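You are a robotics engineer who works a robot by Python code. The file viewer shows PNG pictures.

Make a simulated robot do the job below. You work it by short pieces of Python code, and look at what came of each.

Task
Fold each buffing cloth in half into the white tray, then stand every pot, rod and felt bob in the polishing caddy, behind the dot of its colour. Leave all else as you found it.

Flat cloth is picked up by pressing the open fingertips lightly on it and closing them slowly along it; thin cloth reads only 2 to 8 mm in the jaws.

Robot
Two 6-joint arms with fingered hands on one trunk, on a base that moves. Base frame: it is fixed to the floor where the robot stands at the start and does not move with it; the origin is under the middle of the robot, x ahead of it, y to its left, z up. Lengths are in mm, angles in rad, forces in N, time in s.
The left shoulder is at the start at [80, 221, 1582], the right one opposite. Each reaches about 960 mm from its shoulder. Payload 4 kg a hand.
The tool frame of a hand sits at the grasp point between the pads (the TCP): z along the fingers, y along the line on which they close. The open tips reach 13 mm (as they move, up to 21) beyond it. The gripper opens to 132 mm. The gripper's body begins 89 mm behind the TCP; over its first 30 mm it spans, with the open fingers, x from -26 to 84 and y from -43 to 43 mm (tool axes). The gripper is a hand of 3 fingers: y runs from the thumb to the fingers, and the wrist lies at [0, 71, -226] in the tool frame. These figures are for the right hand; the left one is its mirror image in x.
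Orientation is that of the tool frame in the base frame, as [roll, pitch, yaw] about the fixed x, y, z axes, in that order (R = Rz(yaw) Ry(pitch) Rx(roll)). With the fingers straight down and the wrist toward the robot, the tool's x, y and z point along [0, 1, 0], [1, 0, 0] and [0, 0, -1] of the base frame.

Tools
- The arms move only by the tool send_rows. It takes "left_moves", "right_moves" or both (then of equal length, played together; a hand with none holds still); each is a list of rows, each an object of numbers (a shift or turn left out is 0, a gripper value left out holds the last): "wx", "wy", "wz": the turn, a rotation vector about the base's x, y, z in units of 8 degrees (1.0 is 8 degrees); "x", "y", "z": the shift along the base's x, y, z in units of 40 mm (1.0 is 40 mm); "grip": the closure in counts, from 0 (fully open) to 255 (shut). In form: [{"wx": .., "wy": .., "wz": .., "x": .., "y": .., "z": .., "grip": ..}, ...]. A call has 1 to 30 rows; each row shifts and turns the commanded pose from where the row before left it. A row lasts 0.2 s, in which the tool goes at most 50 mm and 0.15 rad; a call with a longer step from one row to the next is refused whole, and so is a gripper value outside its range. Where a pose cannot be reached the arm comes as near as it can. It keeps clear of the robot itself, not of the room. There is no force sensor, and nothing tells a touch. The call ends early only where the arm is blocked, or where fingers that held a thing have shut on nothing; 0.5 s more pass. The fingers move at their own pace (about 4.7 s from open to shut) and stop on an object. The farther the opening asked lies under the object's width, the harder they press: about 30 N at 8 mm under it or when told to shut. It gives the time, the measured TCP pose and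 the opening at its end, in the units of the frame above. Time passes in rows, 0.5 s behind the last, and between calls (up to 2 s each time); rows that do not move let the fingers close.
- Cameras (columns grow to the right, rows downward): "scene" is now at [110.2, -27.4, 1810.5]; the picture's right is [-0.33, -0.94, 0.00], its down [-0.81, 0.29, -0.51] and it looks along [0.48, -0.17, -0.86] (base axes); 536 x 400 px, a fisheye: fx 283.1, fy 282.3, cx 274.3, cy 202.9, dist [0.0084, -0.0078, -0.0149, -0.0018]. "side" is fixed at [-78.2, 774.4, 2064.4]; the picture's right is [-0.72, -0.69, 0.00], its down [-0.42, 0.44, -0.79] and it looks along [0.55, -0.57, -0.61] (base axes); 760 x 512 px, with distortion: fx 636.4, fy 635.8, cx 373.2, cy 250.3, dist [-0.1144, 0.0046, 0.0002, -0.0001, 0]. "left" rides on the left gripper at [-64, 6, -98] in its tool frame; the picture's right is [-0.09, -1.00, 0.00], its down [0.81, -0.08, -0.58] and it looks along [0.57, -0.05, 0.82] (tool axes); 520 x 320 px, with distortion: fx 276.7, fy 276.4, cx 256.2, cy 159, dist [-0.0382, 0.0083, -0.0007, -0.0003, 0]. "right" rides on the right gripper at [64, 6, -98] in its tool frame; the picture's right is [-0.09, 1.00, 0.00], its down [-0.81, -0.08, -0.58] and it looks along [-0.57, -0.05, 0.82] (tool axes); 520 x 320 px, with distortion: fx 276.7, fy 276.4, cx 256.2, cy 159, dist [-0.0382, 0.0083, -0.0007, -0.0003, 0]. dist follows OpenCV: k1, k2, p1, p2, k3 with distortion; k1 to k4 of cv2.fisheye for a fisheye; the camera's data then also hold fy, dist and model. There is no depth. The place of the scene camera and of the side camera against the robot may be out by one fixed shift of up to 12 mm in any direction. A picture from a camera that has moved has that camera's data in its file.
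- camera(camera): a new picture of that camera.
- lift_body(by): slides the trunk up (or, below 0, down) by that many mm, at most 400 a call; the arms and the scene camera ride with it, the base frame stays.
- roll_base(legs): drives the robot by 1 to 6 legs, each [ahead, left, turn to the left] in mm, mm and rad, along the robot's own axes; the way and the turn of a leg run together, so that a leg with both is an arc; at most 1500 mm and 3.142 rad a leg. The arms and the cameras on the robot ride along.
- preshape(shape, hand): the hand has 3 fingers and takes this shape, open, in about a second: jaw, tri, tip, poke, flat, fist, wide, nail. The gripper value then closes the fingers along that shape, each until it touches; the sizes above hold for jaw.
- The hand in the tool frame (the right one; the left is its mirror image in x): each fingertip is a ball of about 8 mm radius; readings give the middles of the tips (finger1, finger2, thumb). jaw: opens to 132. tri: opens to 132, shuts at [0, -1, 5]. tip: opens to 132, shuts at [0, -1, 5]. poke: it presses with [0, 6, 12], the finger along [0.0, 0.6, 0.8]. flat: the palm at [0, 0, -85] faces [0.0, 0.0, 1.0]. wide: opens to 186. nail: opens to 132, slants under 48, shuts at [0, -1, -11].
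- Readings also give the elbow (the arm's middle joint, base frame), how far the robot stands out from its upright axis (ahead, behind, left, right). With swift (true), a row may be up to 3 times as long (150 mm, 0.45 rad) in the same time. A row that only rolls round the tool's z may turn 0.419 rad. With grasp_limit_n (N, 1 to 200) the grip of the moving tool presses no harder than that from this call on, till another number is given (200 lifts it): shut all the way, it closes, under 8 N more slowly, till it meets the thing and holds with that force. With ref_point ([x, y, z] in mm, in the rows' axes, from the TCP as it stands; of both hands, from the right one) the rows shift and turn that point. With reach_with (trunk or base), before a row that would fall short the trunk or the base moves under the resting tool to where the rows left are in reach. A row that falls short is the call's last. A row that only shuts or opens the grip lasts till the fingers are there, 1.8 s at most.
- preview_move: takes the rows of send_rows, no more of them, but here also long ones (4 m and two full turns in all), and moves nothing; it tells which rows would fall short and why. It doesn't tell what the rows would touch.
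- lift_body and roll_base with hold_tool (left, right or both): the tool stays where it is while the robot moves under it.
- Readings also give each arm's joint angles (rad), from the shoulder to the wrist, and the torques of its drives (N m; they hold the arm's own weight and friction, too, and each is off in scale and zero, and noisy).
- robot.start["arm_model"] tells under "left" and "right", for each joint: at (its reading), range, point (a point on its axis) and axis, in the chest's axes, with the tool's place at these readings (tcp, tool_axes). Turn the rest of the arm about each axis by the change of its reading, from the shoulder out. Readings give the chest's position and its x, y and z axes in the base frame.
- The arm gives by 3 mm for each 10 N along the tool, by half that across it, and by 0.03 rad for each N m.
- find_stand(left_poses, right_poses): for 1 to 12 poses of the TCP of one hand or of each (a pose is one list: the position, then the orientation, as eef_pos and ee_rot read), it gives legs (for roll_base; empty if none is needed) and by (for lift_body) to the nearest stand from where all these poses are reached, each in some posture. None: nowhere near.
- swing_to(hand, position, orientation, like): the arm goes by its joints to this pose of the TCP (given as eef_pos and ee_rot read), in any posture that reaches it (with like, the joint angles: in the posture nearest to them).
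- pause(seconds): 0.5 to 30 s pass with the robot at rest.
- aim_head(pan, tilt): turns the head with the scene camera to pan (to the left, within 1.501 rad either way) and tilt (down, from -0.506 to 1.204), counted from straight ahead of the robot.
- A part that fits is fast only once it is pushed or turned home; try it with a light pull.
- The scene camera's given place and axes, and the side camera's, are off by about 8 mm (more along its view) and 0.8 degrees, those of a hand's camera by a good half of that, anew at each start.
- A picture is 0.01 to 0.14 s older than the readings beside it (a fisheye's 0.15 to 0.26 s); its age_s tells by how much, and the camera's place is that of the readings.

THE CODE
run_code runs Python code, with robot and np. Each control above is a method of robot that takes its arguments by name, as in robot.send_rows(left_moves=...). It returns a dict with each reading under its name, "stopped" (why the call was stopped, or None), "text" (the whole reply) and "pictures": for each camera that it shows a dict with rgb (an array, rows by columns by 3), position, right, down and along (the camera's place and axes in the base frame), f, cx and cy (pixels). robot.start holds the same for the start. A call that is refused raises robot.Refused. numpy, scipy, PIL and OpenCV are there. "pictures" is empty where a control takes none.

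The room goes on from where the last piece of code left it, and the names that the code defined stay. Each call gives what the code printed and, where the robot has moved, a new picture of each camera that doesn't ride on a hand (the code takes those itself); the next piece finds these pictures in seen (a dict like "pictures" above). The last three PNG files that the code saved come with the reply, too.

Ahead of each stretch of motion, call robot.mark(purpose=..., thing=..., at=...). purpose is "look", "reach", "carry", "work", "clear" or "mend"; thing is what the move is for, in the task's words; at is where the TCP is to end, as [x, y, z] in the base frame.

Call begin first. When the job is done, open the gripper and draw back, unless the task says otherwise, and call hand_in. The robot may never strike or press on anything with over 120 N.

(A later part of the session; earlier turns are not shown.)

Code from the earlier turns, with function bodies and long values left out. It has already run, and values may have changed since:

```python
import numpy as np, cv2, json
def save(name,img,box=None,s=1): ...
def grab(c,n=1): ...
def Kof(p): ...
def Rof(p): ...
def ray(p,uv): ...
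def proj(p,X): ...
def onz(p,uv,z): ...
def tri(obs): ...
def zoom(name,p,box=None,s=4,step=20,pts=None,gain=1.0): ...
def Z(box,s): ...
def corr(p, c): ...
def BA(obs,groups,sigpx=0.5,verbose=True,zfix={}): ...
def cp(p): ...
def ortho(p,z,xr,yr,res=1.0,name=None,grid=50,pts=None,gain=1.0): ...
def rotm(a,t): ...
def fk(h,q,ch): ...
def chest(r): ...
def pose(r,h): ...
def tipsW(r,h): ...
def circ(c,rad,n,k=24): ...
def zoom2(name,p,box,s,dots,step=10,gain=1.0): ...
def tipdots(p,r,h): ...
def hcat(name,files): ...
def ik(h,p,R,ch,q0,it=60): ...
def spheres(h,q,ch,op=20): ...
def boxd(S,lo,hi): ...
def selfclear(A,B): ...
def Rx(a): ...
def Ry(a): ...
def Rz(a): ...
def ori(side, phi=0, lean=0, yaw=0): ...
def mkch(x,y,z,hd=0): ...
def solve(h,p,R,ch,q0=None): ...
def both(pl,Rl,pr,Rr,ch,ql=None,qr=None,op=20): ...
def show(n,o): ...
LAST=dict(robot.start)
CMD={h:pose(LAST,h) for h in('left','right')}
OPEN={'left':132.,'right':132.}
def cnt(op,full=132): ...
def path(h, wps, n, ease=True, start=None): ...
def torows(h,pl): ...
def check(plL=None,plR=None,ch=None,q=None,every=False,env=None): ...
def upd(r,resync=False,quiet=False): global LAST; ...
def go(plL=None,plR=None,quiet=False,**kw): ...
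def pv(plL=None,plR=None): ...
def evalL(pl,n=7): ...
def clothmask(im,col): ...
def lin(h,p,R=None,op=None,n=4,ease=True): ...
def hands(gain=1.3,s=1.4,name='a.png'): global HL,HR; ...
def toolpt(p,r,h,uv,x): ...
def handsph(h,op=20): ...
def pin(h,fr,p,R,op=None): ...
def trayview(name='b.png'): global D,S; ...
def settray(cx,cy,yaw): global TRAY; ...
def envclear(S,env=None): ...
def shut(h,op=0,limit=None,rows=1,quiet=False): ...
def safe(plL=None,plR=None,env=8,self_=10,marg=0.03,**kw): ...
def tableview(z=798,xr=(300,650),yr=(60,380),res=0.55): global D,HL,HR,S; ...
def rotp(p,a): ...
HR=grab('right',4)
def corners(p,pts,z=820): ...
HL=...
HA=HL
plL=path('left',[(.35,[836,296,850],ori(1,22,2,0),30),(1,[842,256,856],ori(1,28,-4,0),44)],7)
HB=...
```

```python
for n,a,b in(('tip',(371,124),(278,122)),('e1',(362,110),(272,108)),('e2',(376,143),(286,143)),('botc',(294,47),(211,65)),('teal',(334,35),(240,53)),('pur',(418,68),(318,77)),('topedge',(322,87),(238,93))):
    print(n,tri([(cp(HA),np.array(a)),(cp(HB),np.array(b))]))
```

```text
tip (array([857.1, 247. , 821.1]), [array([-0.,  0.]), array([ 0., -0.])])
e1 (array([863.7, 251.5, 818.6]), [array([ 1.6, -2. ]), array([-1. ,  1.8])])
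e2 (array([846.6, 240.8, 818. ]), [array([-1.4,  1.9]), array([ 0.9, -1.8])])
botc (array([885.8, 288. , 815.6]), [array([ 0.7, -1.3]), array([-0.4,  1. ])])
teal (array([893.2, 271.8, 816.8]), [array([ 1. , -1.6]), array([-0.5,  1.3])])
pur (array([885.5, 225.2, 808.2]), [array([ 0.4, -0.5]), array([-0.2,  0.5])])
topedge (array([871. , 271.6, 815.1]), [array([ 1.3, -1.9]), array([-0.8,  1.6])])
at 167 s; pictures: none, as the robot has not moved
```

```python
plL=path('left',[(.6,[836,286,838],ori(1,20,-5,0),50),(1,[836,286,827],None,None)],6)
if safe(plL,env=6):
    r=go(plL,quiet=True); HL=grab('left',2); ortho(HL,816,(740,930),(200,440),0.35,'h1.png',gain=1.5)
    plL=path('left',[(1,[836,299,825.5],ori(1,20,-9,0),24)],6,ease=False)
    if safe(plL,env=6): r=go(plL); HL=grab('left',2); ortho(HL,816,(740,930),(200,440),0.35,'h2.png',gain=1.5); hcat('b.png',['h1.png','h2.png']); zoom('a.png',HL,None,2.5,20,gain=1.4)
```

```text
{'eL': (14, 'shelfL', 'row', 0), 'eR': (110, 'rack', 'row', 0), 'self': (193, 26, 13, 'row', 0), 'mL': (0.55, 'row', 5), 'mR': (0.13, 'row', 0), 'dq': (0.07, 2)} steps [(13, 0.048)]
left noise 2.210975832138558
{'eL': (20, 'trayR', 'row', 0), 'eR': (110, 'rack', 'row', 0), 'self': (207, 28, 15, 'row', 5), 'mL': (0.55, 'row', 0), 'mR': (0.13, 'row', 0), 'dq': (0.04, 0)} steps [(2, 0.012)]
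left [837.6 298.8 825.3] err [ 1.6 -0.2 -0.2] [-0.2  0.2 -0.1] open 18.0 [[-12.2, 16.2, 5.1], [12.9, 14.2, 5.0], [0.8, -16.3, 2.0]]
right [500.2  89.  930.6] err [ 0.2 -1.   0.6] [-0.3  0.1 -0.1] open 59.5 [[12.5, 38.0, 5.2], [-12.3, 36.9, 4.5], [0.2, -39.4, 3.8]]
t 171.0 stopped None chest [56.0, 283.1, 1328.7] base [51.6, 286.4, -0.002]
left noise 2.040202468163559
at 171 s; pictures: scene, side, b.png, a.png
```

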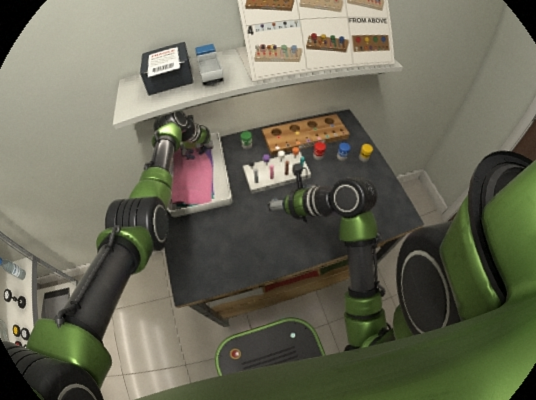

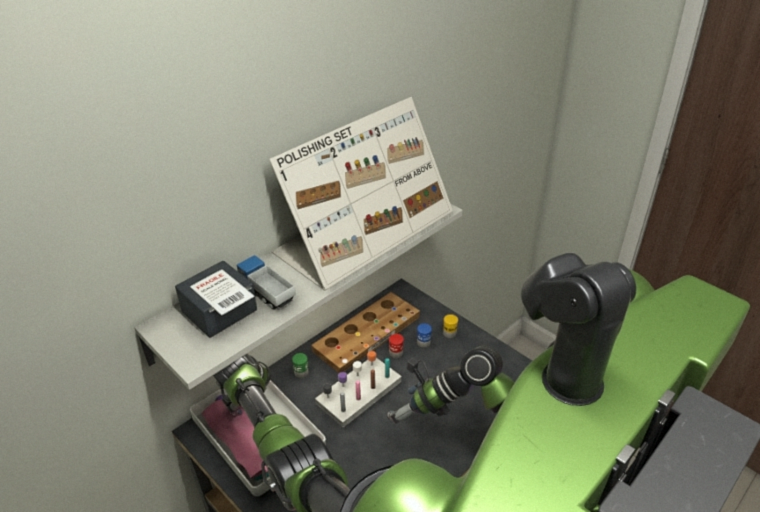

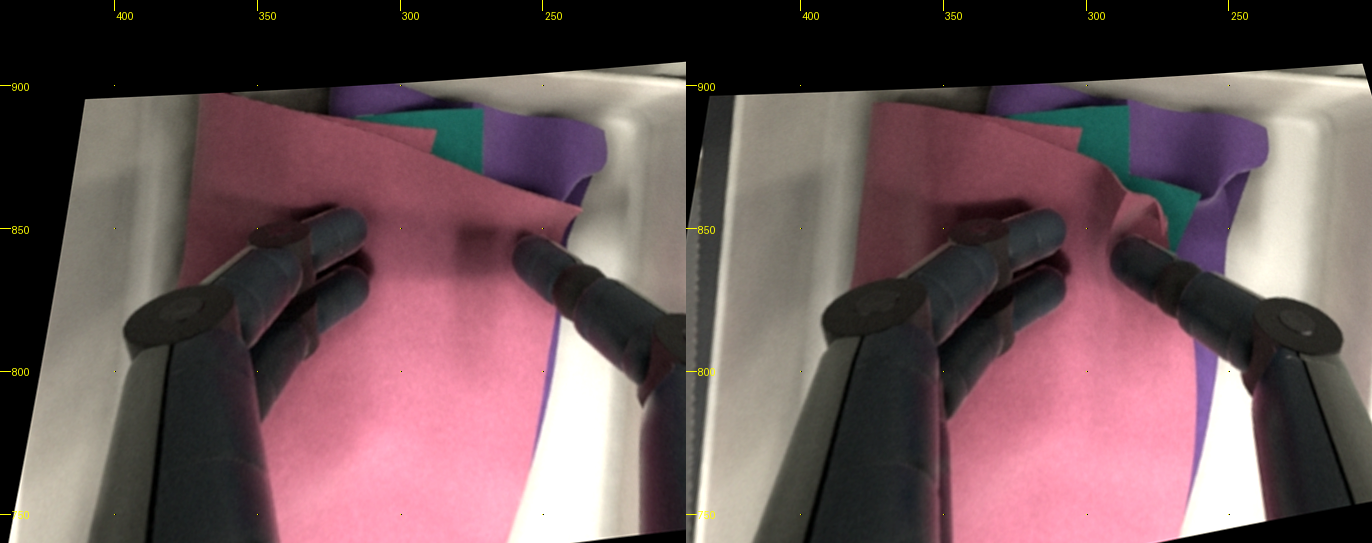

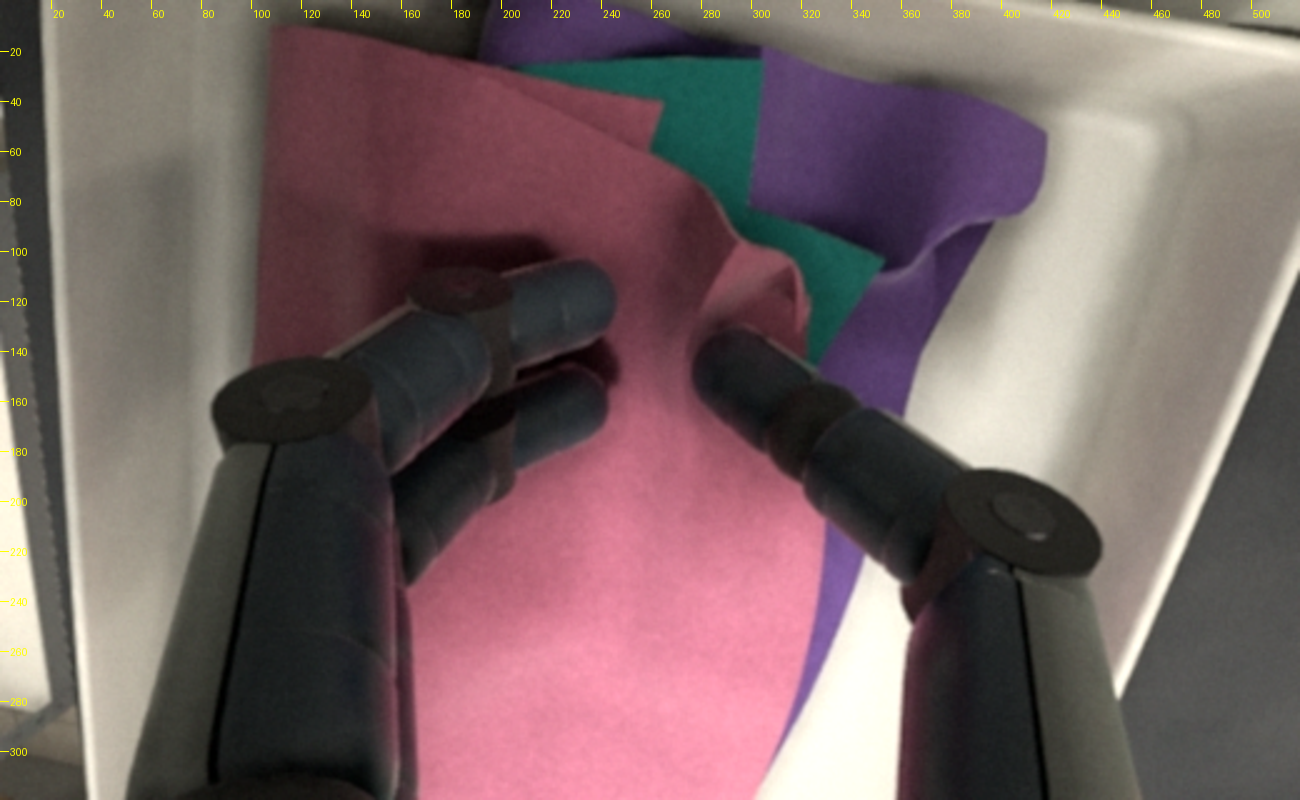

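```python
import time,inspect
hands()
print(CMD, OPEN)
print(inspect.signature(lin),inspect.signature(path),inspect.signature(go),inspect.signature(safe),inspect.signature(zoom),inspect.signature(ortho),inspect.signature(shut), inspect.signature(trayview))
trayview('b.png')
```

```text
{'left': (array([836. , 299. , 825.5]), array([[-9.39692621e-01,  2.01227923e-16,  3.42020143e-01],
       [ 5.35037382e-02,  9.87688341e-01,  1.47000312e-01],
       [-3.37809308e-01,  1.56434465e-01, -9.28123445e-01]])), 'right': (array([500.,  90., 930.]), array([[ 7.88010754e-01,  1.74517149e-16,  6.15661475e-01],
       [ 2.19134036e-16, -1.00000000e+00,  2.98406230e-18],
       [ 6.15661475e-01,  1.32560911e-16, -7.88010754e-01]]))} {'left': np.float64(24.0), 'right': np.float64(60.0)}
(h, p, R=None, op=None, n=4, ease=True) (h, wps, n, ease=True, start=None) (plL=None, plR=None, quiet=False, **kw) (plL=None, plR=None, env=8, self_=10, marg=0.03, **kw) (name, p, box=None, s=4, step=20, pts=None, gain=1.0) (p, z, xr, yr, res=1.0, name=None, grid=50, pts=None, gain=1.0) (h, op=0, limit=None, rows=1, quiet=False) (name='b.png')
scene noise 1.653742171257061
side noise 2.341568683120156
at 171 s; pictures: a.png, b.png
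```

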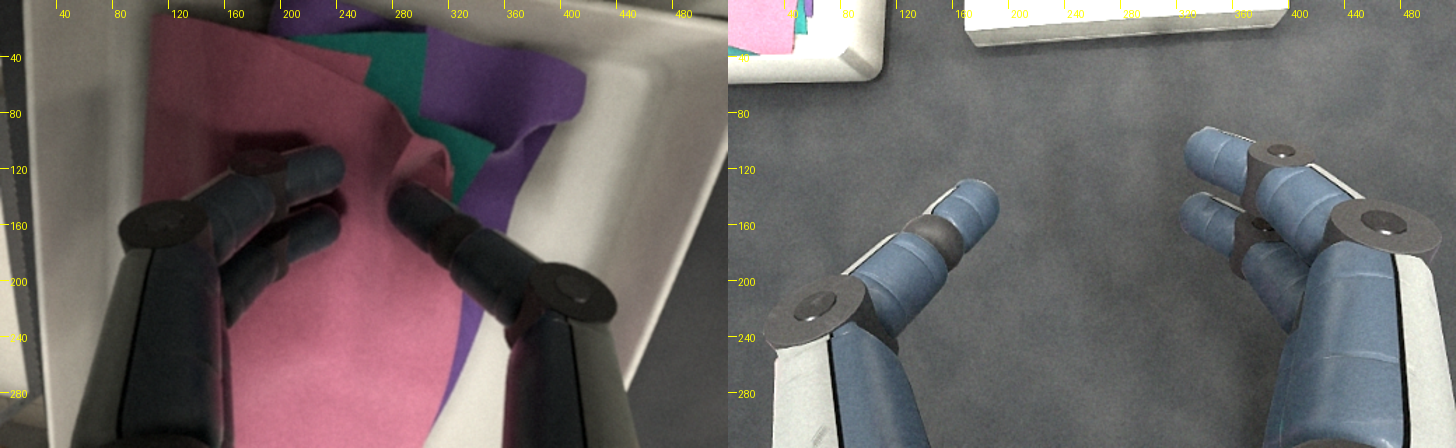

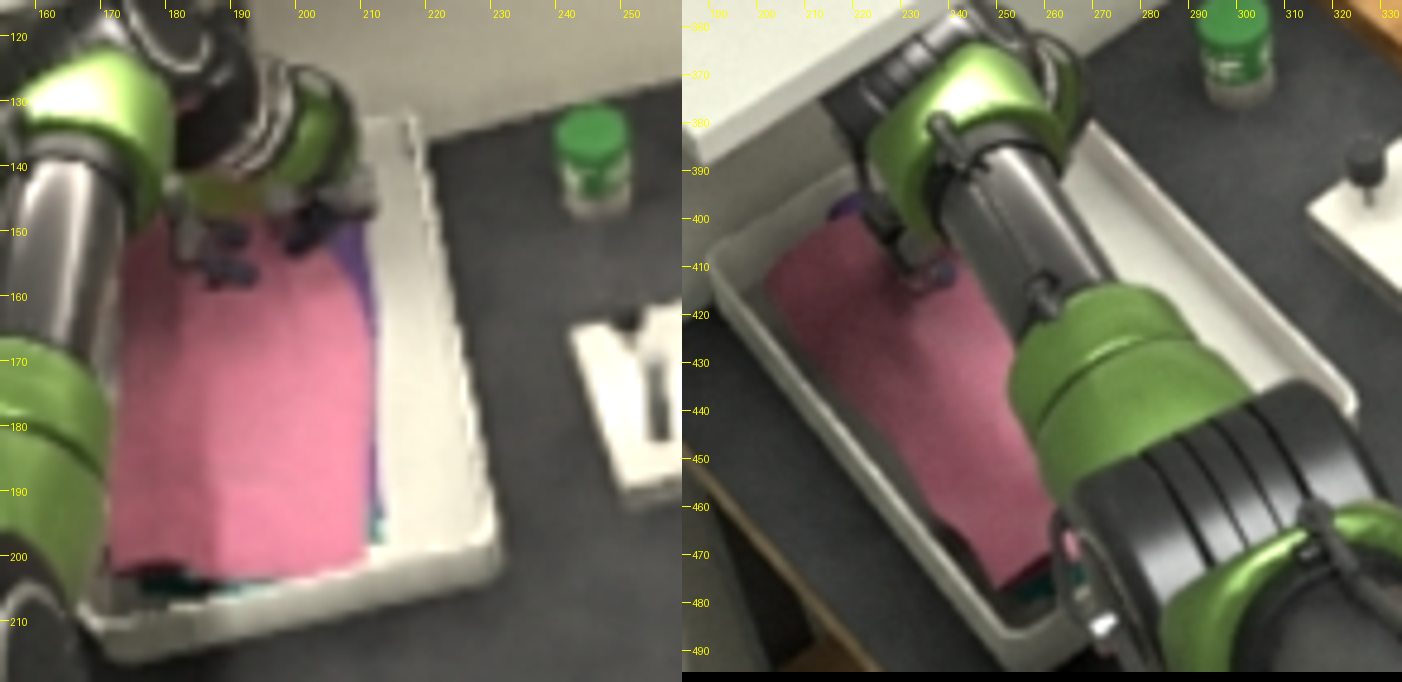

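```python
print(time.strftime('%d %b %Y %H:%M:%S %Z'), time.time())
zoom('a.png',HL,(180,0,420,200),s=5,step=20,gain=1.8)
ortho(HL,816,(760,910),(220,400),res=0.25,name='b.png',grid=20,gain=1.8)
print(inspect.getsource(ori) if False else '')
print(LAST.keys())
print(tipsW('left') if True else '')
```

```text
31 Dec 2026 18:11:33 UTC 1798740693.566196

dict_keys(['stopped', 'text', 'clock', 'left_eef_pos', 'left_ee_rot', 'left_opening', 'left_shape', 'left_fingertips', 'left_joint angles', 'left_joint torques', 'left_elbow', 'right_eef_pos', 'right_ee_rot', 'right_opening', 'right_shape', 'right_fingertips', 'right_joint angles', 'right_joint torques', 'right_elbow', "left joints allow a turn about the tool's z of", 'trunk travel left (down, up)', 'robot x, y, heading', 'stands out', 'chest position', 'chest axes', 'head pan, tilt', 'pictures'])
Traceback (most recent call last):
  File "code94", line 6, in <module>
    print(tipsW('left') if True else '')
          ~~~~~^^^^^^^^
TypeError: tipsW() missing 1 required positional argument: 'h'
at 171 s; pictures: a.png, b.png
```

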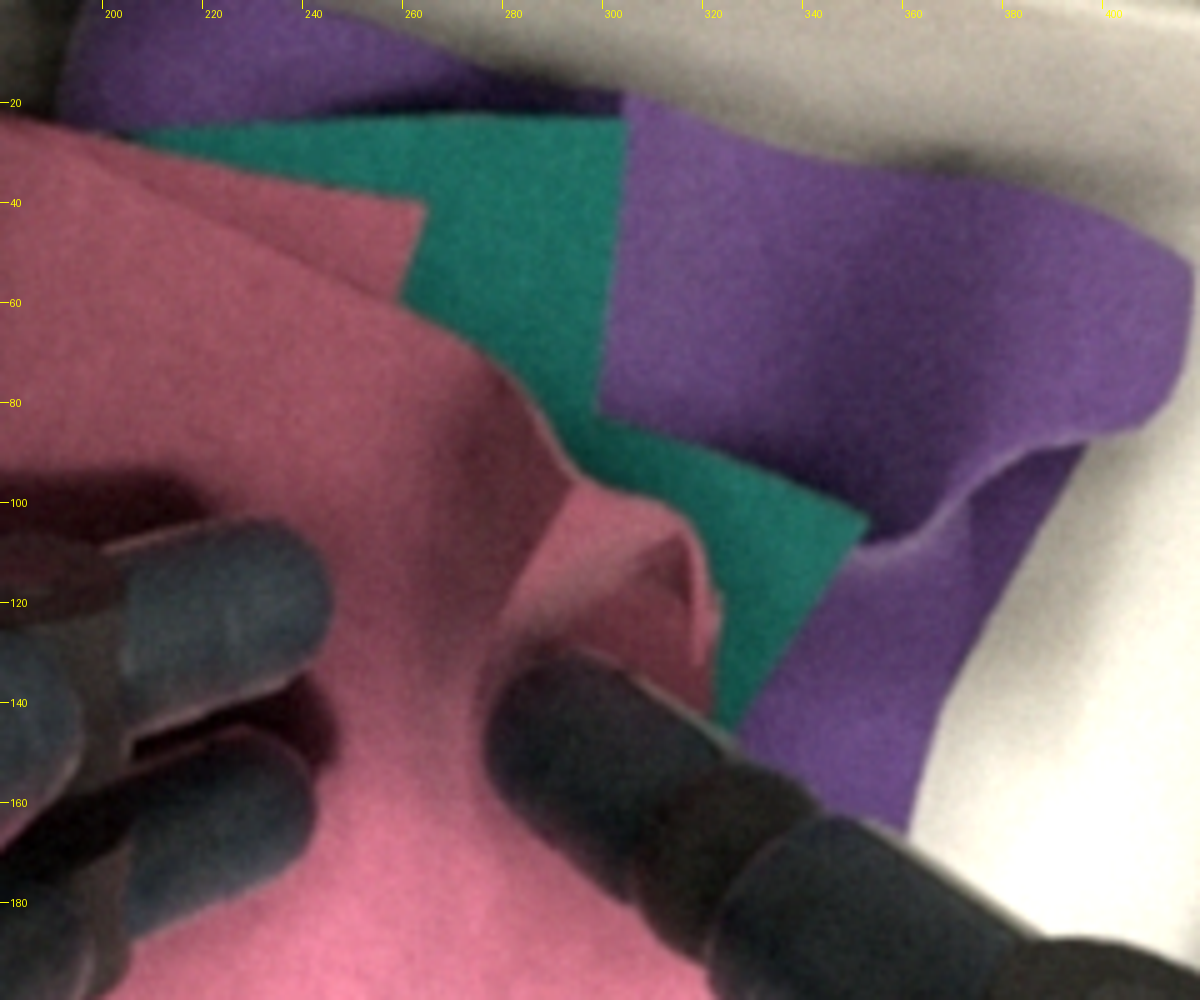

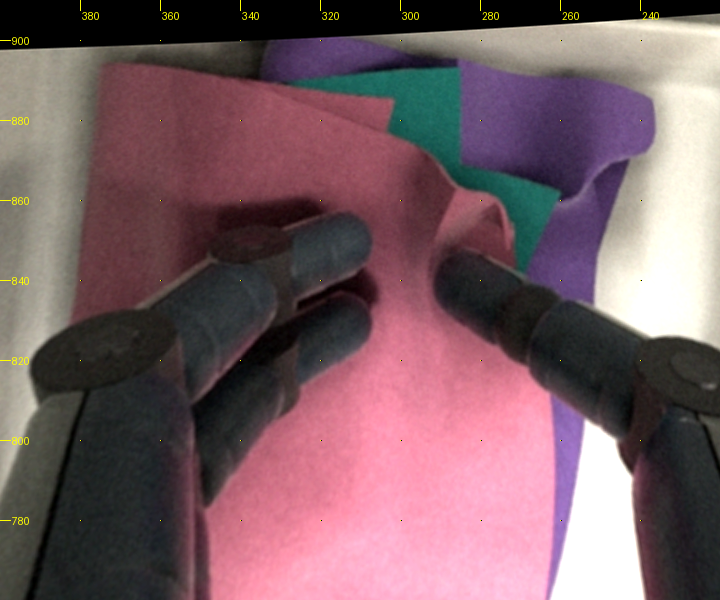

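```python
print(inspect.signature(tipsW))
robot.mark(purpose="mend",thing="pink buffing cloth",at=[838,308,824])
pl=lin('left',np.array([837,308,824.3]),ori(1,20,-13,0),0,5)
print(safe(pl,None))
r=go(pl,None,grasp_limit_n=14)
r=shut('left',0)
hands(1.6)
zoom('b.png',HL,(140,0,420,220),s=4,step=20,gain=1.8)
```

```text
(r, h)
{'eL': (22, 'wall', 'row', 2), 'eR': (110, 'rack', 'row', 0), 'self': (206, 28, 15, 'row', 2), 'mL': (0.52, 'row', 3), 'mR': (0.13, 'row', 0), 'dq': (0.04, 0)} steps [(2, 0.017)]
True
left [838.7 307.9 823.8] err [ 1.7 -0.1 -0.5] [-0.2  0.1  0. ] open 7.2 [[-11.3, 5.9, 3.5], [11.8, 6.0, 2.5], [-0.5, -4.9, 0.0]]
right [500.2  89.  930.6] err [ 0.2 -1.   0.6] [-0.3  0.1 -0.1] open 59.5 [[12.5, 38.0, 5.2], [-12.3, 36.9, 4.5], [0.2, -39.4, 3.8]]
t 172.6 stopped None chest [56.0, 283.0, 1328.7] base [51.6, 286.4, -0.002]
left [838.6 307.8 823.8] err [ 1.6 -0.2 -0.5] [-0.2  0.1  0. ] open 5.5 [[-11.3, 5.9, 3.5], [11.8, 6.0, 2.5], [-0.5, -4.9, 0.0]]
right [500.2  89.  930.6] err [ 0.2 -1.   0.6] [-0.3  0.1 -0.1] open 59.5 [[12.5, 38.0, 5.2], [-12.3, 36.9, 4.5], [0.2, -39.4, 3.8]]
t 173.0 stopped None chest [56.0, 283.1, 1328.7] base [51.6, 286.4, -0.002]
at 173 s; pictures: scene, side, a.png, b.png
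```

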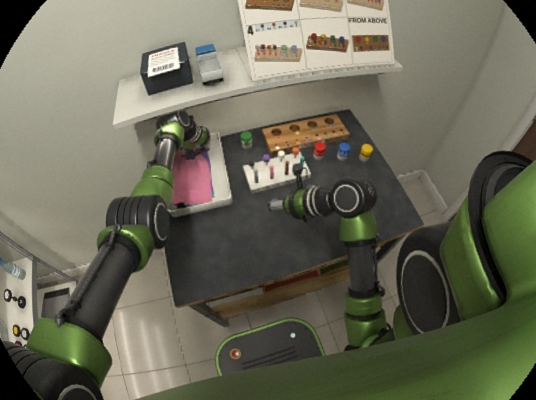

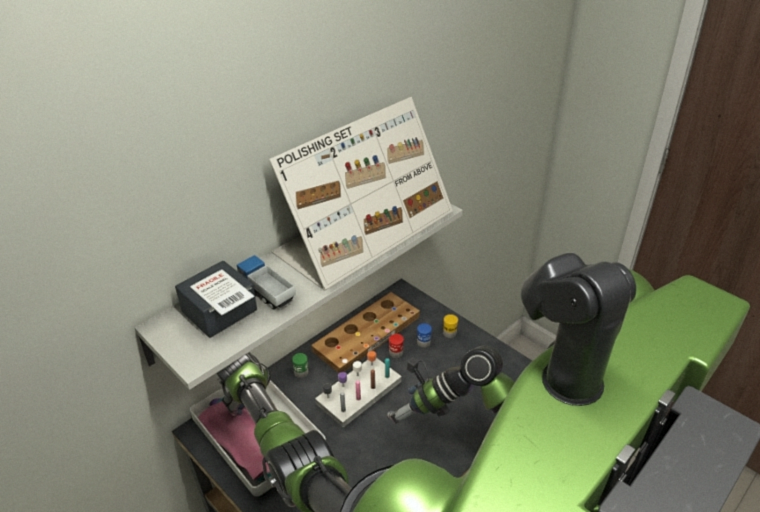

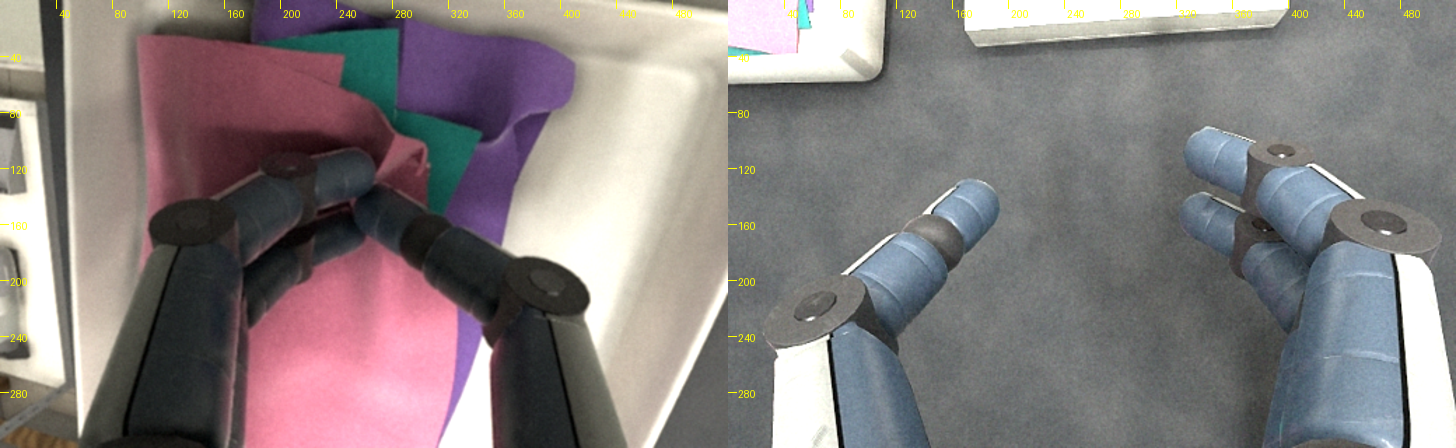

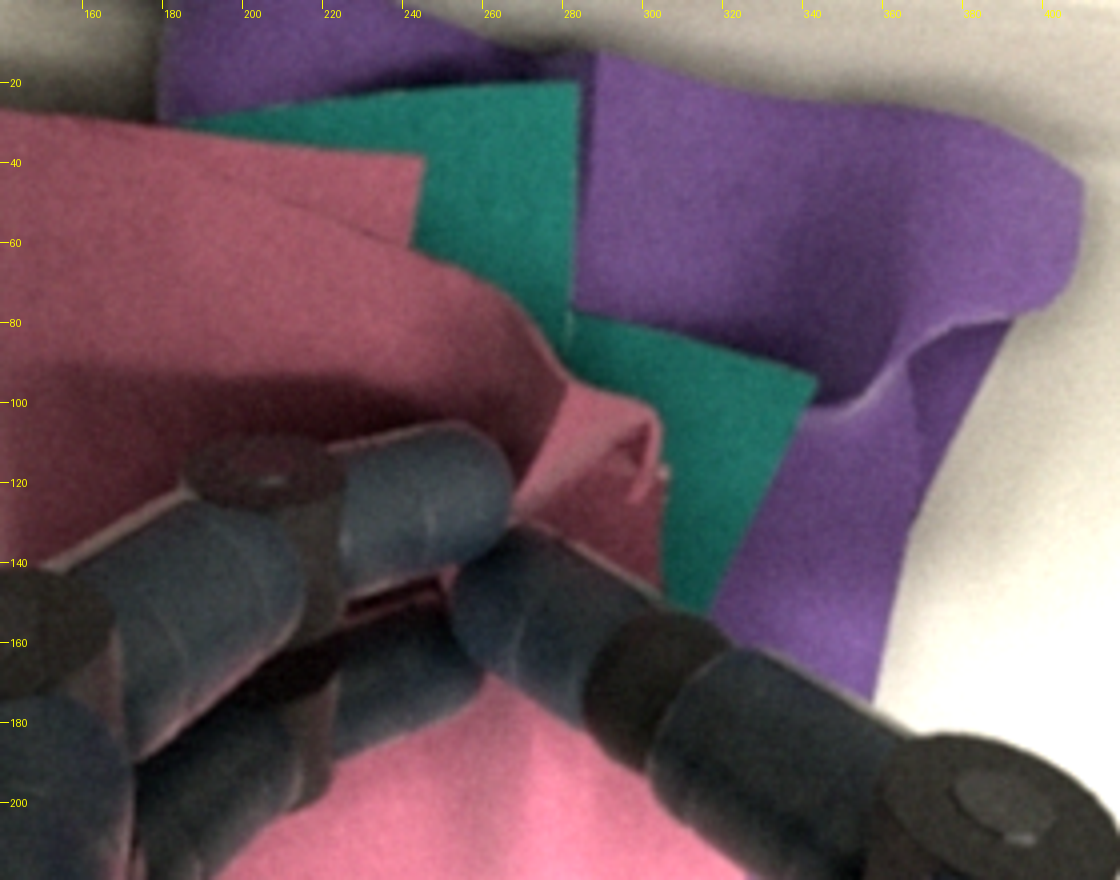

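```python
P0=HL
ortho(HL,816,(760,910),(220,410),res=0.25,name='c.png',grid=20,gain=1.8)
robot.mark(purpose="mend",thing="pink buffing cloth",at=[843,311,840])
pl=lin('left',np.array([842,310,839]),ori(1,24,-11,0),None,4)
print(safe(pl,None))
r=go(pl,None)
hands(1.6)
ortho(HL,816,(760,910),(220,410),res=0.25,name='b.png',grid=20,gain=1.8)
```

```text
{'eL': (20, 'shelfL', 'row', 3), 'eR': (110, 'rack', 'row', 0), 'self': (206, 28, 15, 'row', 0), 'mL': (0.56, 'row', 0), 'mR': (0.13, 'row', 0), 'dq': (0.06, 1)} steps [(5, 0.023)]
True
left [843.  310.1 838.2] err [ 1.   0.1 -0.8] [ 0.   0.4 -0.1] open 5.2 [[-12.1, 5.2, 3.6], [11.8, 6.0, 2.5], [-0.1, -3.9, 0.0]]
right [500.3  89.1 930.6] err [ 0.3 -0.9  0.6] [-0.3  0.1 -0.1] open 59.5 [[12.5, 38.0, 5.2], [-12.3, 36.9, 4.5], [0.2, -39.4, 3.8]]
t 174.4 stopped None chest [56.1, 283.1, 1328.7] base [51.6, 286.4, -0.002]
at 174 s; pictures: scene, side, c.png, a.png, b.png
```

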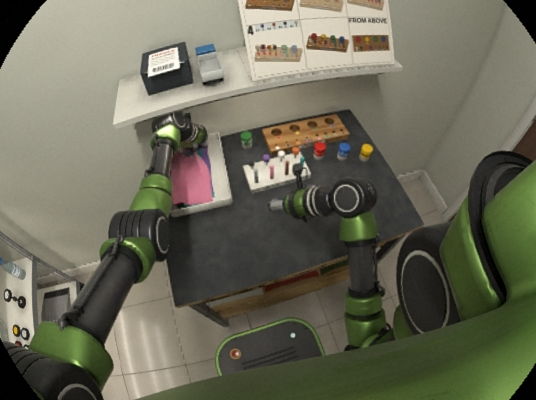

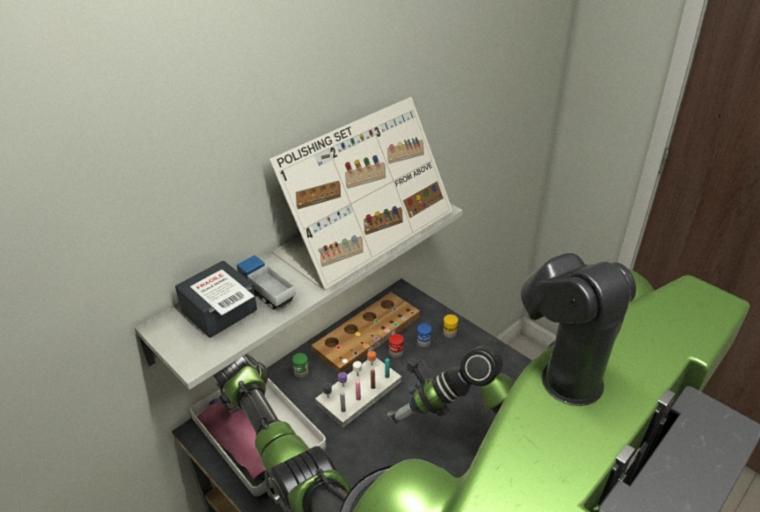

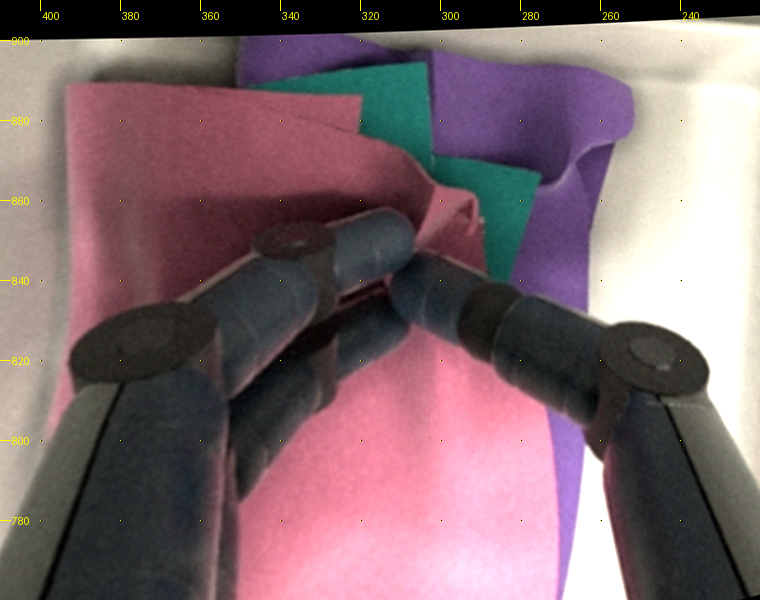

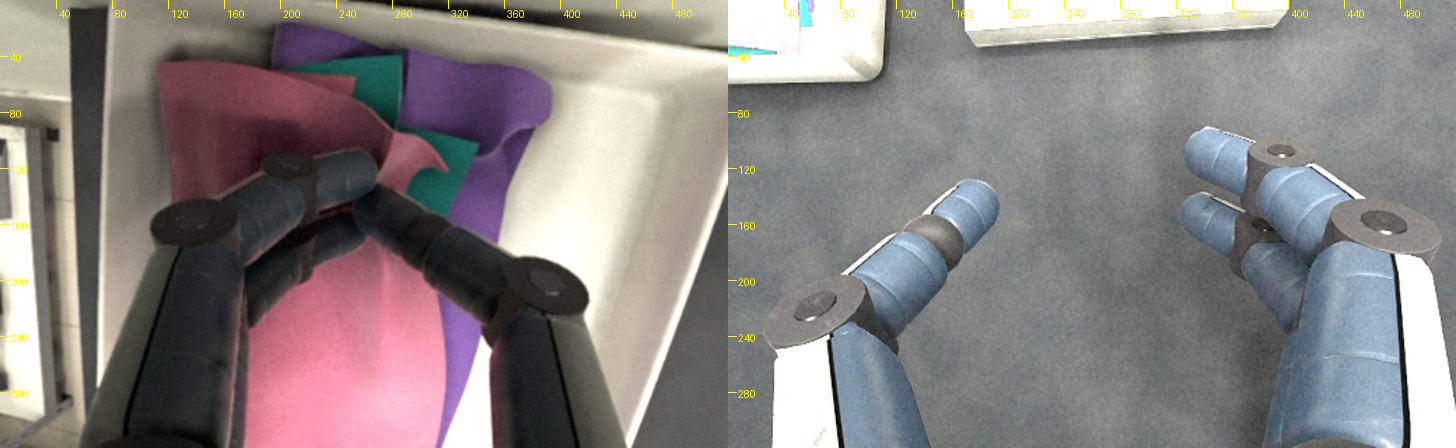

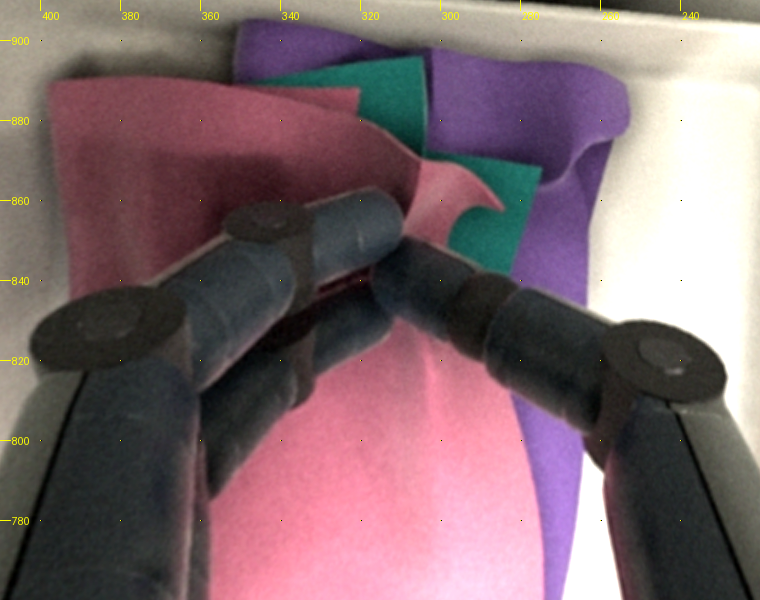

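```python
zoom('a.png',HR,(0,0,130,80),s=8,step=10)
S=grab('scene',6)
ortho(S,814,(600,910),(190,440),res=0.33,name='b.png',grid=20)
D=grab('side',6)
ortho(D,814,(600,910),(190,440),res=0.33,name='c.png',grid=20)
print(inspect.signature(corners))
for uv in [(47,38),(56,35),(60,17)]: print(uv,onz(cp(HR),uv,812).round(0))
```

```text
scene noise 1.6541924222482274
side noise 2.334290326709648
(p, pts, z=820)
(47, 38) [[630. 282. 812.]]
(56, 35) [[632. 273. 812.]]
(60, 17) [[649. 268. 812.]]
at 174 s; pictures: a.png, b.png, c.png
```

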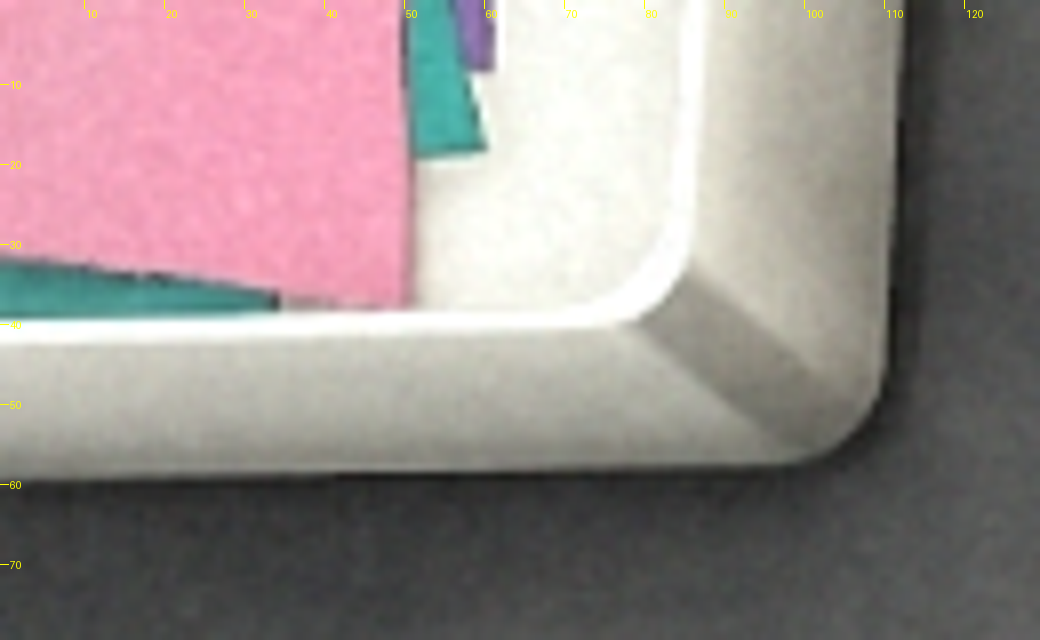

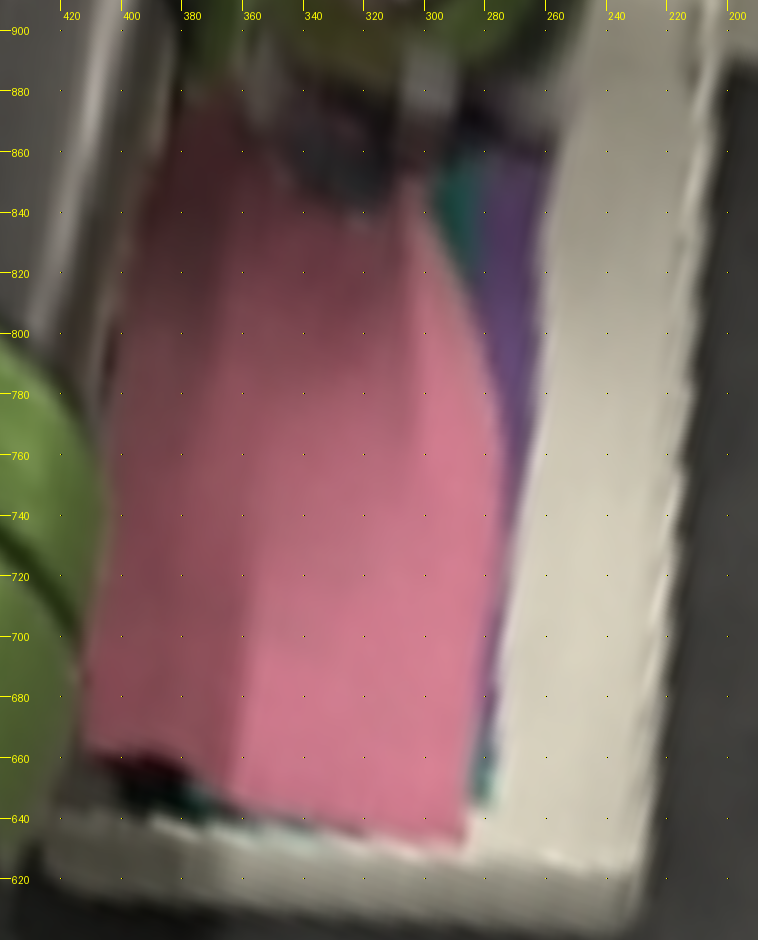

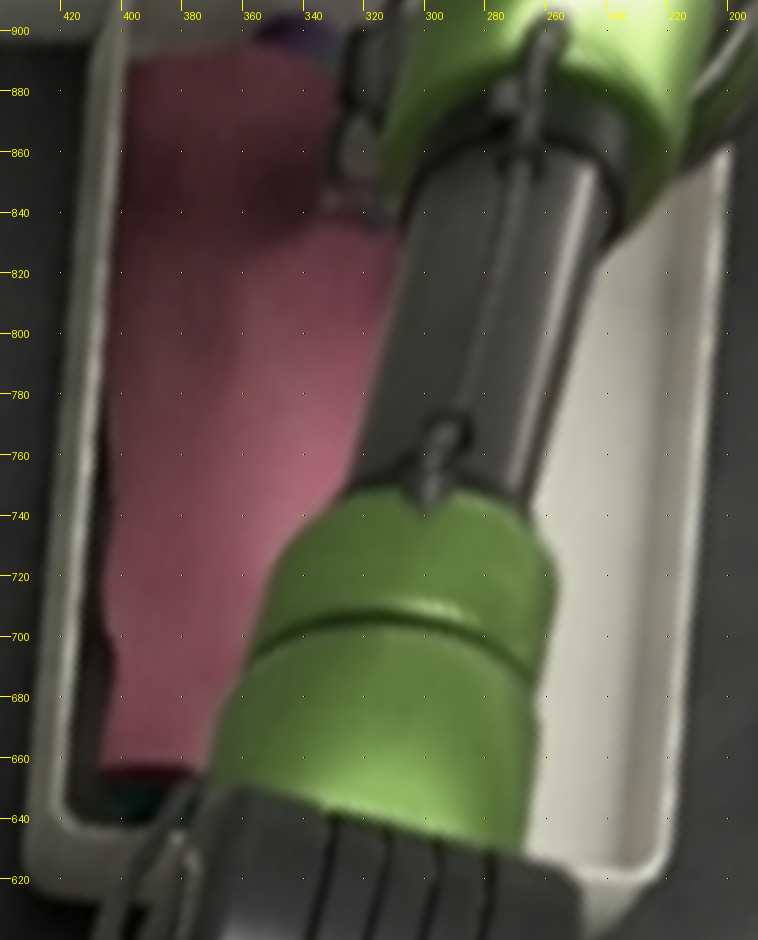

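```python
robot.mark(purpose="mend",thing="pink buffing cloth",at=[836,277,824])
pl=lin('left',np.array([838,310,824.3]),ori(1,22,-13,0),None,3)
st=(np.array([838,310,824.3]),ori(1,22,-13,0),0)
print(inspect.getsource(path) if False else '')
print(type(pl),pl[0])
pl2=path('left',[(0.3,np.array([839,311,824.8]),ori(1,22,-13,0),0),(0.4,np.array([838.5,308,824.2]),ori(1,22,-13,0),0),(1.0,np.array([835,277,824.0]),ori(1,22,-13,0),0)],10)
for q in pl2: print(q[0].round(1))
print(safe(pl2,None))
```

```text
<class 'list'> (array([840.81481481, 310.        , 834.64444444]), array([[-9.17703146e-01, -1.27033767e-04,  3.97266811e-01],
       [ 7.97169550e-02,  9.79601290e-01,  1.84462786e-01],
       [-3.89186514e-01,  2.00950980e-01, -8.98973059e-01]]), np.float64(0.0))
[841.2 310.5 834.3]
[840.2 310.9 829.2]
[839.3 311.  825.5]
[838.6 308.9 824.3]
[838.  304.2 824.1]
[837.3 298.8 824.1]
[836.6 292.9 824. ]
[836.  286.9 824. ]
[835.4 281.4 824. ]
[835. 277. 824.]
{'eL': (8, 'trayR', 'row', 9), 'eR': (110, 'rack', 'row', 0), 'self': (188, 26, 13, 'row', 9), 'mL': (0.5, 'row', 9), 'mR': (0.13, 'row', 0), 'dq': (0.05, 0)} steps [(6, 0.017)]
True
at 174 s; pictures: scene, side
```

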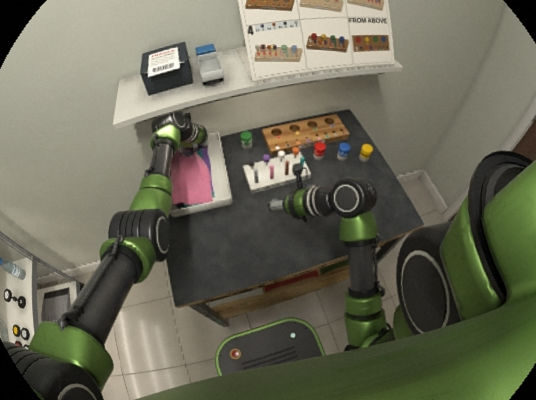

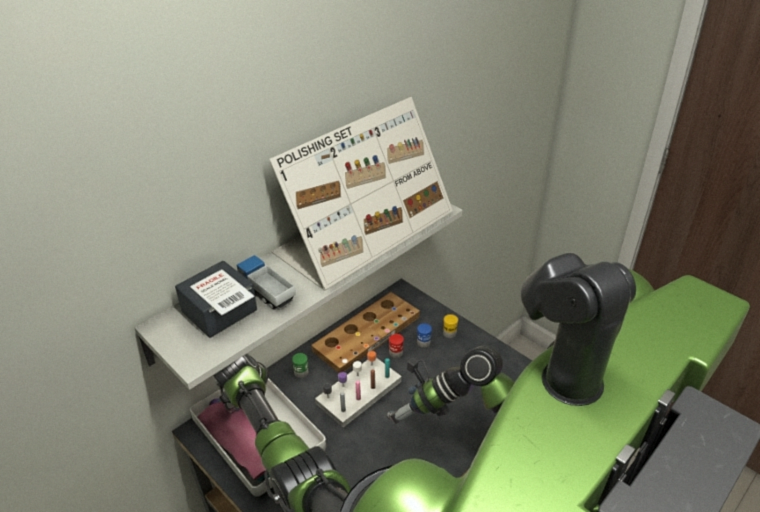

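```python
pl2=path('left',[(0.3,np.array([839,311,824.8]),ori(1,22,-13,0),0),(0.4,np.array([838.5,308,824.2]),ori(1,22,-12,0),0),(1.0,np.array([835,279,824.2]),ori(1,22,-11,0),0)],10)
if safe(pl2,None):
    r=go(pl2,None)
hands(1.6)
ortho(HL,816,(760,910),(200,410),res=0.25,name='b.png',grid=20,gain=1.8)
```

```text
{'eL': (11, 'trayR', 'row', 9), 'eR': (110, 'rack', 'row', 0), 'self': (192, 26, 13, 'row', 9), 'mL': (0.54, 'row', 9), 'mR': (0.13, 'row', 0), 'dq': (0.05, 0)} steps [(6, 0.017)]
left [836.5 279.6 824.1] err [ 1.5  0.6 -0.1] [-0.  -0.  -0.1] open 4.5 [[-12.1, 4.0, 1.7], [11.8, 6.0, 2.5], [-0.1, -3.9, 0.0]]
right [500.2  89.  930.6] err [ 0.2 -1.   0.6] [-0.3  0.1 -0.1] open 59.5 [[12.5, 38.0, 5.2], [-12.3, 36.9, 4.5], [0.2, -39.4, 3.8]]
t 176.9 stopped None chest [56.0, 283.0, 1328.7] base [51.6, 286.4, -0.002]
at 177 s; pictures: scene, side, a.png, b.png
```

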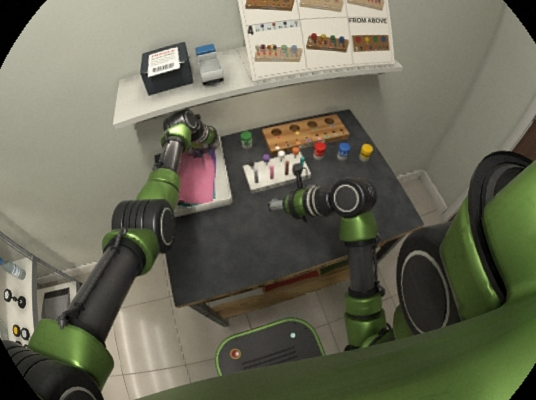

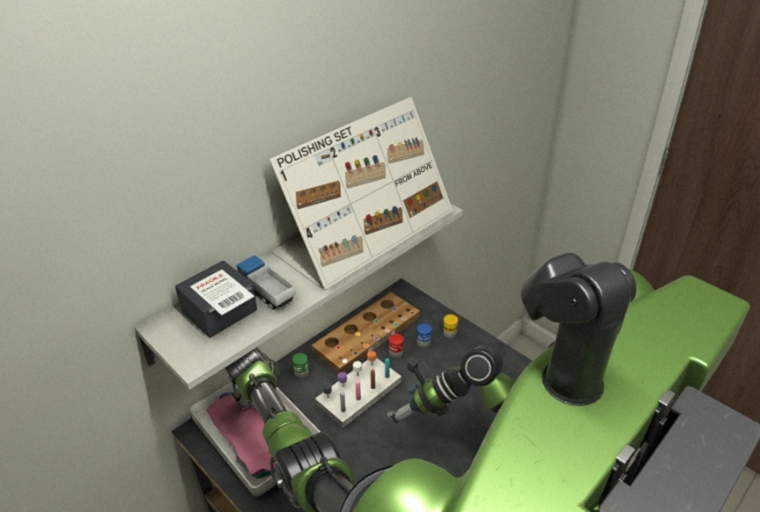

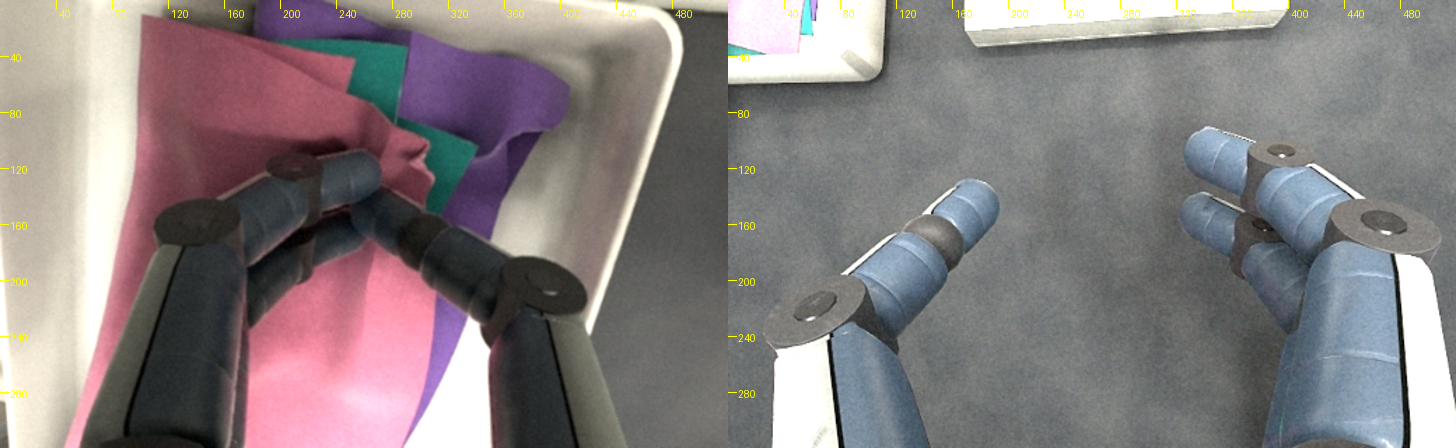

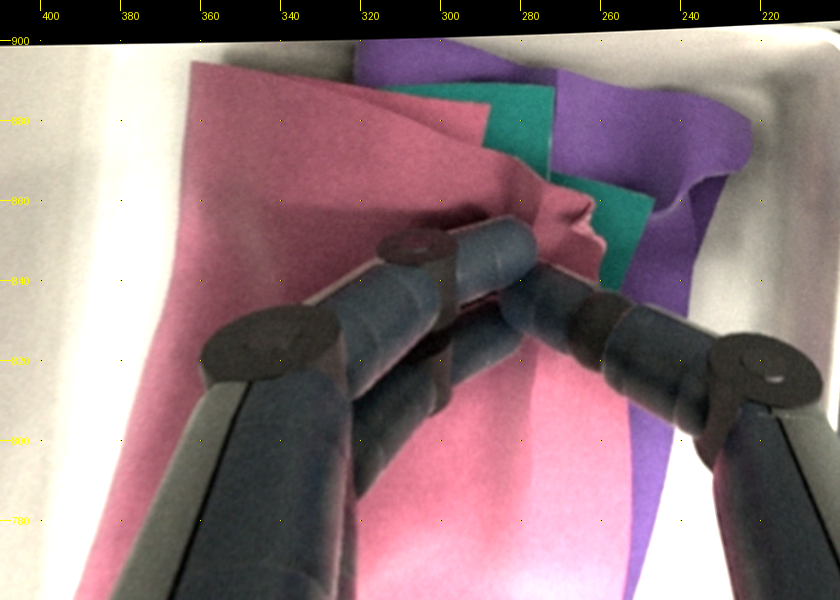

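```python
robot.mark(purpose="mend",thing="pink buffing cloth",at=[826,376,886])
pl=path('left',[(0.3,np.array([833,293,855]),ori(1,31,-8,0),0),(0.6,np.array([827,325,882]),ori(1,41,0,0),0),(0.85,np.array([825,358,889]),ori(1,44,4,0),0),(1.0,np.array([826,376,886]),ori(1,44,6,0),0)],10)
ok=safe(pl,None)
if ok:
    r=go(pl,None)
    hands(1.4)
    ortho(HL,816,(700,910),(200,430),res=0.3,name='b.png',grid=20,gain=1.6)
    trayview('c.png')
```

```text
{'eL': (17, 'shelfL', 'row', 3), 'eR': (110, 'rack', 'row', 0), 'self': (190, 26, 13, 'row', 0), 'mL': (0.66, 'row', 0), 'mR': (0.13, 'row', 0), 'dq': (0.13, 1)} steps [(19, 0.092)]
STOPPED clock: 178.6
left_eef_pos: [828.9, 325.8, 881.7]
left_ee_rot: [3.142, 0.705, 3.136]
left_opening: 0.0
left_shape: jaw
left_fingertips: [[-12.4, 3.4, 3.3], [11.7, 2.8, 4.7], [0.2, -4.7, 3.0]]
left_joint angles: [-0.19, 0.508, 0.0, 1.276, 0.658, -1.079, 1.391]
left_joint torques: [-0.09, 22.62, -0.97, 8.73, 0.52, 0.56, -0.11]
left_elbow: [345.0, 463.0, 1020.0]
right_eef_pos: [500.3, 89.3, 930.6]
right_ee_rot: [3.135, -0.661, 0.002]
right_opening: 59.5
right_shape: jaw
right_fingertips: [[12.5, 38.0, 5.2], [-12.3, 36.9, 4.5], [0.2, -39.4, 3.8]]
right_joint angles: [0.185, -0.312, 0.0, 2.443, 0.798, -1.6, 1.388]
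right_joint torques: [-0.99, 2.31, 1.4, 5.32, 0.26, 0.71, 0.05]
right_elbow: [55.0, 78.0, 960.0]
left joints allow a turn about the tool's z of: [4.887, -1.047]
trunk travel left (down, up): [-581.0, 259.0]
robot x, y, heading: [51.6, 286.4, -0.002]
stands out: [800.0, 290.0, 300.0, 320.0]
chest position: [55.7, 283.6, 1328.7]
chest axes: [[1.0, -0.0019, -0.0021], [0.0019, 1.0, 0.0002], [0.0021, -0.0002, 1.0]]
head pan, tilt: [-0.339, 1.03]
stopped in row 6 (left hand): the held thing left the tool; the commanded pose is now the measured one
left [828.9 325.8 881.7] err [0. 0. 0.] [0. 0. 0.] open 0.0 [[-12.4, 3.4, 3.3], [11.7, 2.8, 4.7], [0.2, -4.7, 3.0]]
right [500.3  89.3 930.6] err [0. 0. 0.] [0. 0. 0.] open 59.5 [[12.5, 38.0, 5.2], [-12.3, 36.9, 4.5], [0.2, -39.4, 3.8]]
t 178.6 stopped stopped in row 6 (left hand): the held thing left the tool; the commanded pose is now the measured one chest [55.7, 283.6, 1328.7] base [51.6, 286.4, -0.002]
scene noise 1.6757260975502648
side noise 2.332443354610131
at 180 s; pictures: scene, side, a.png, b.png, c.png
```

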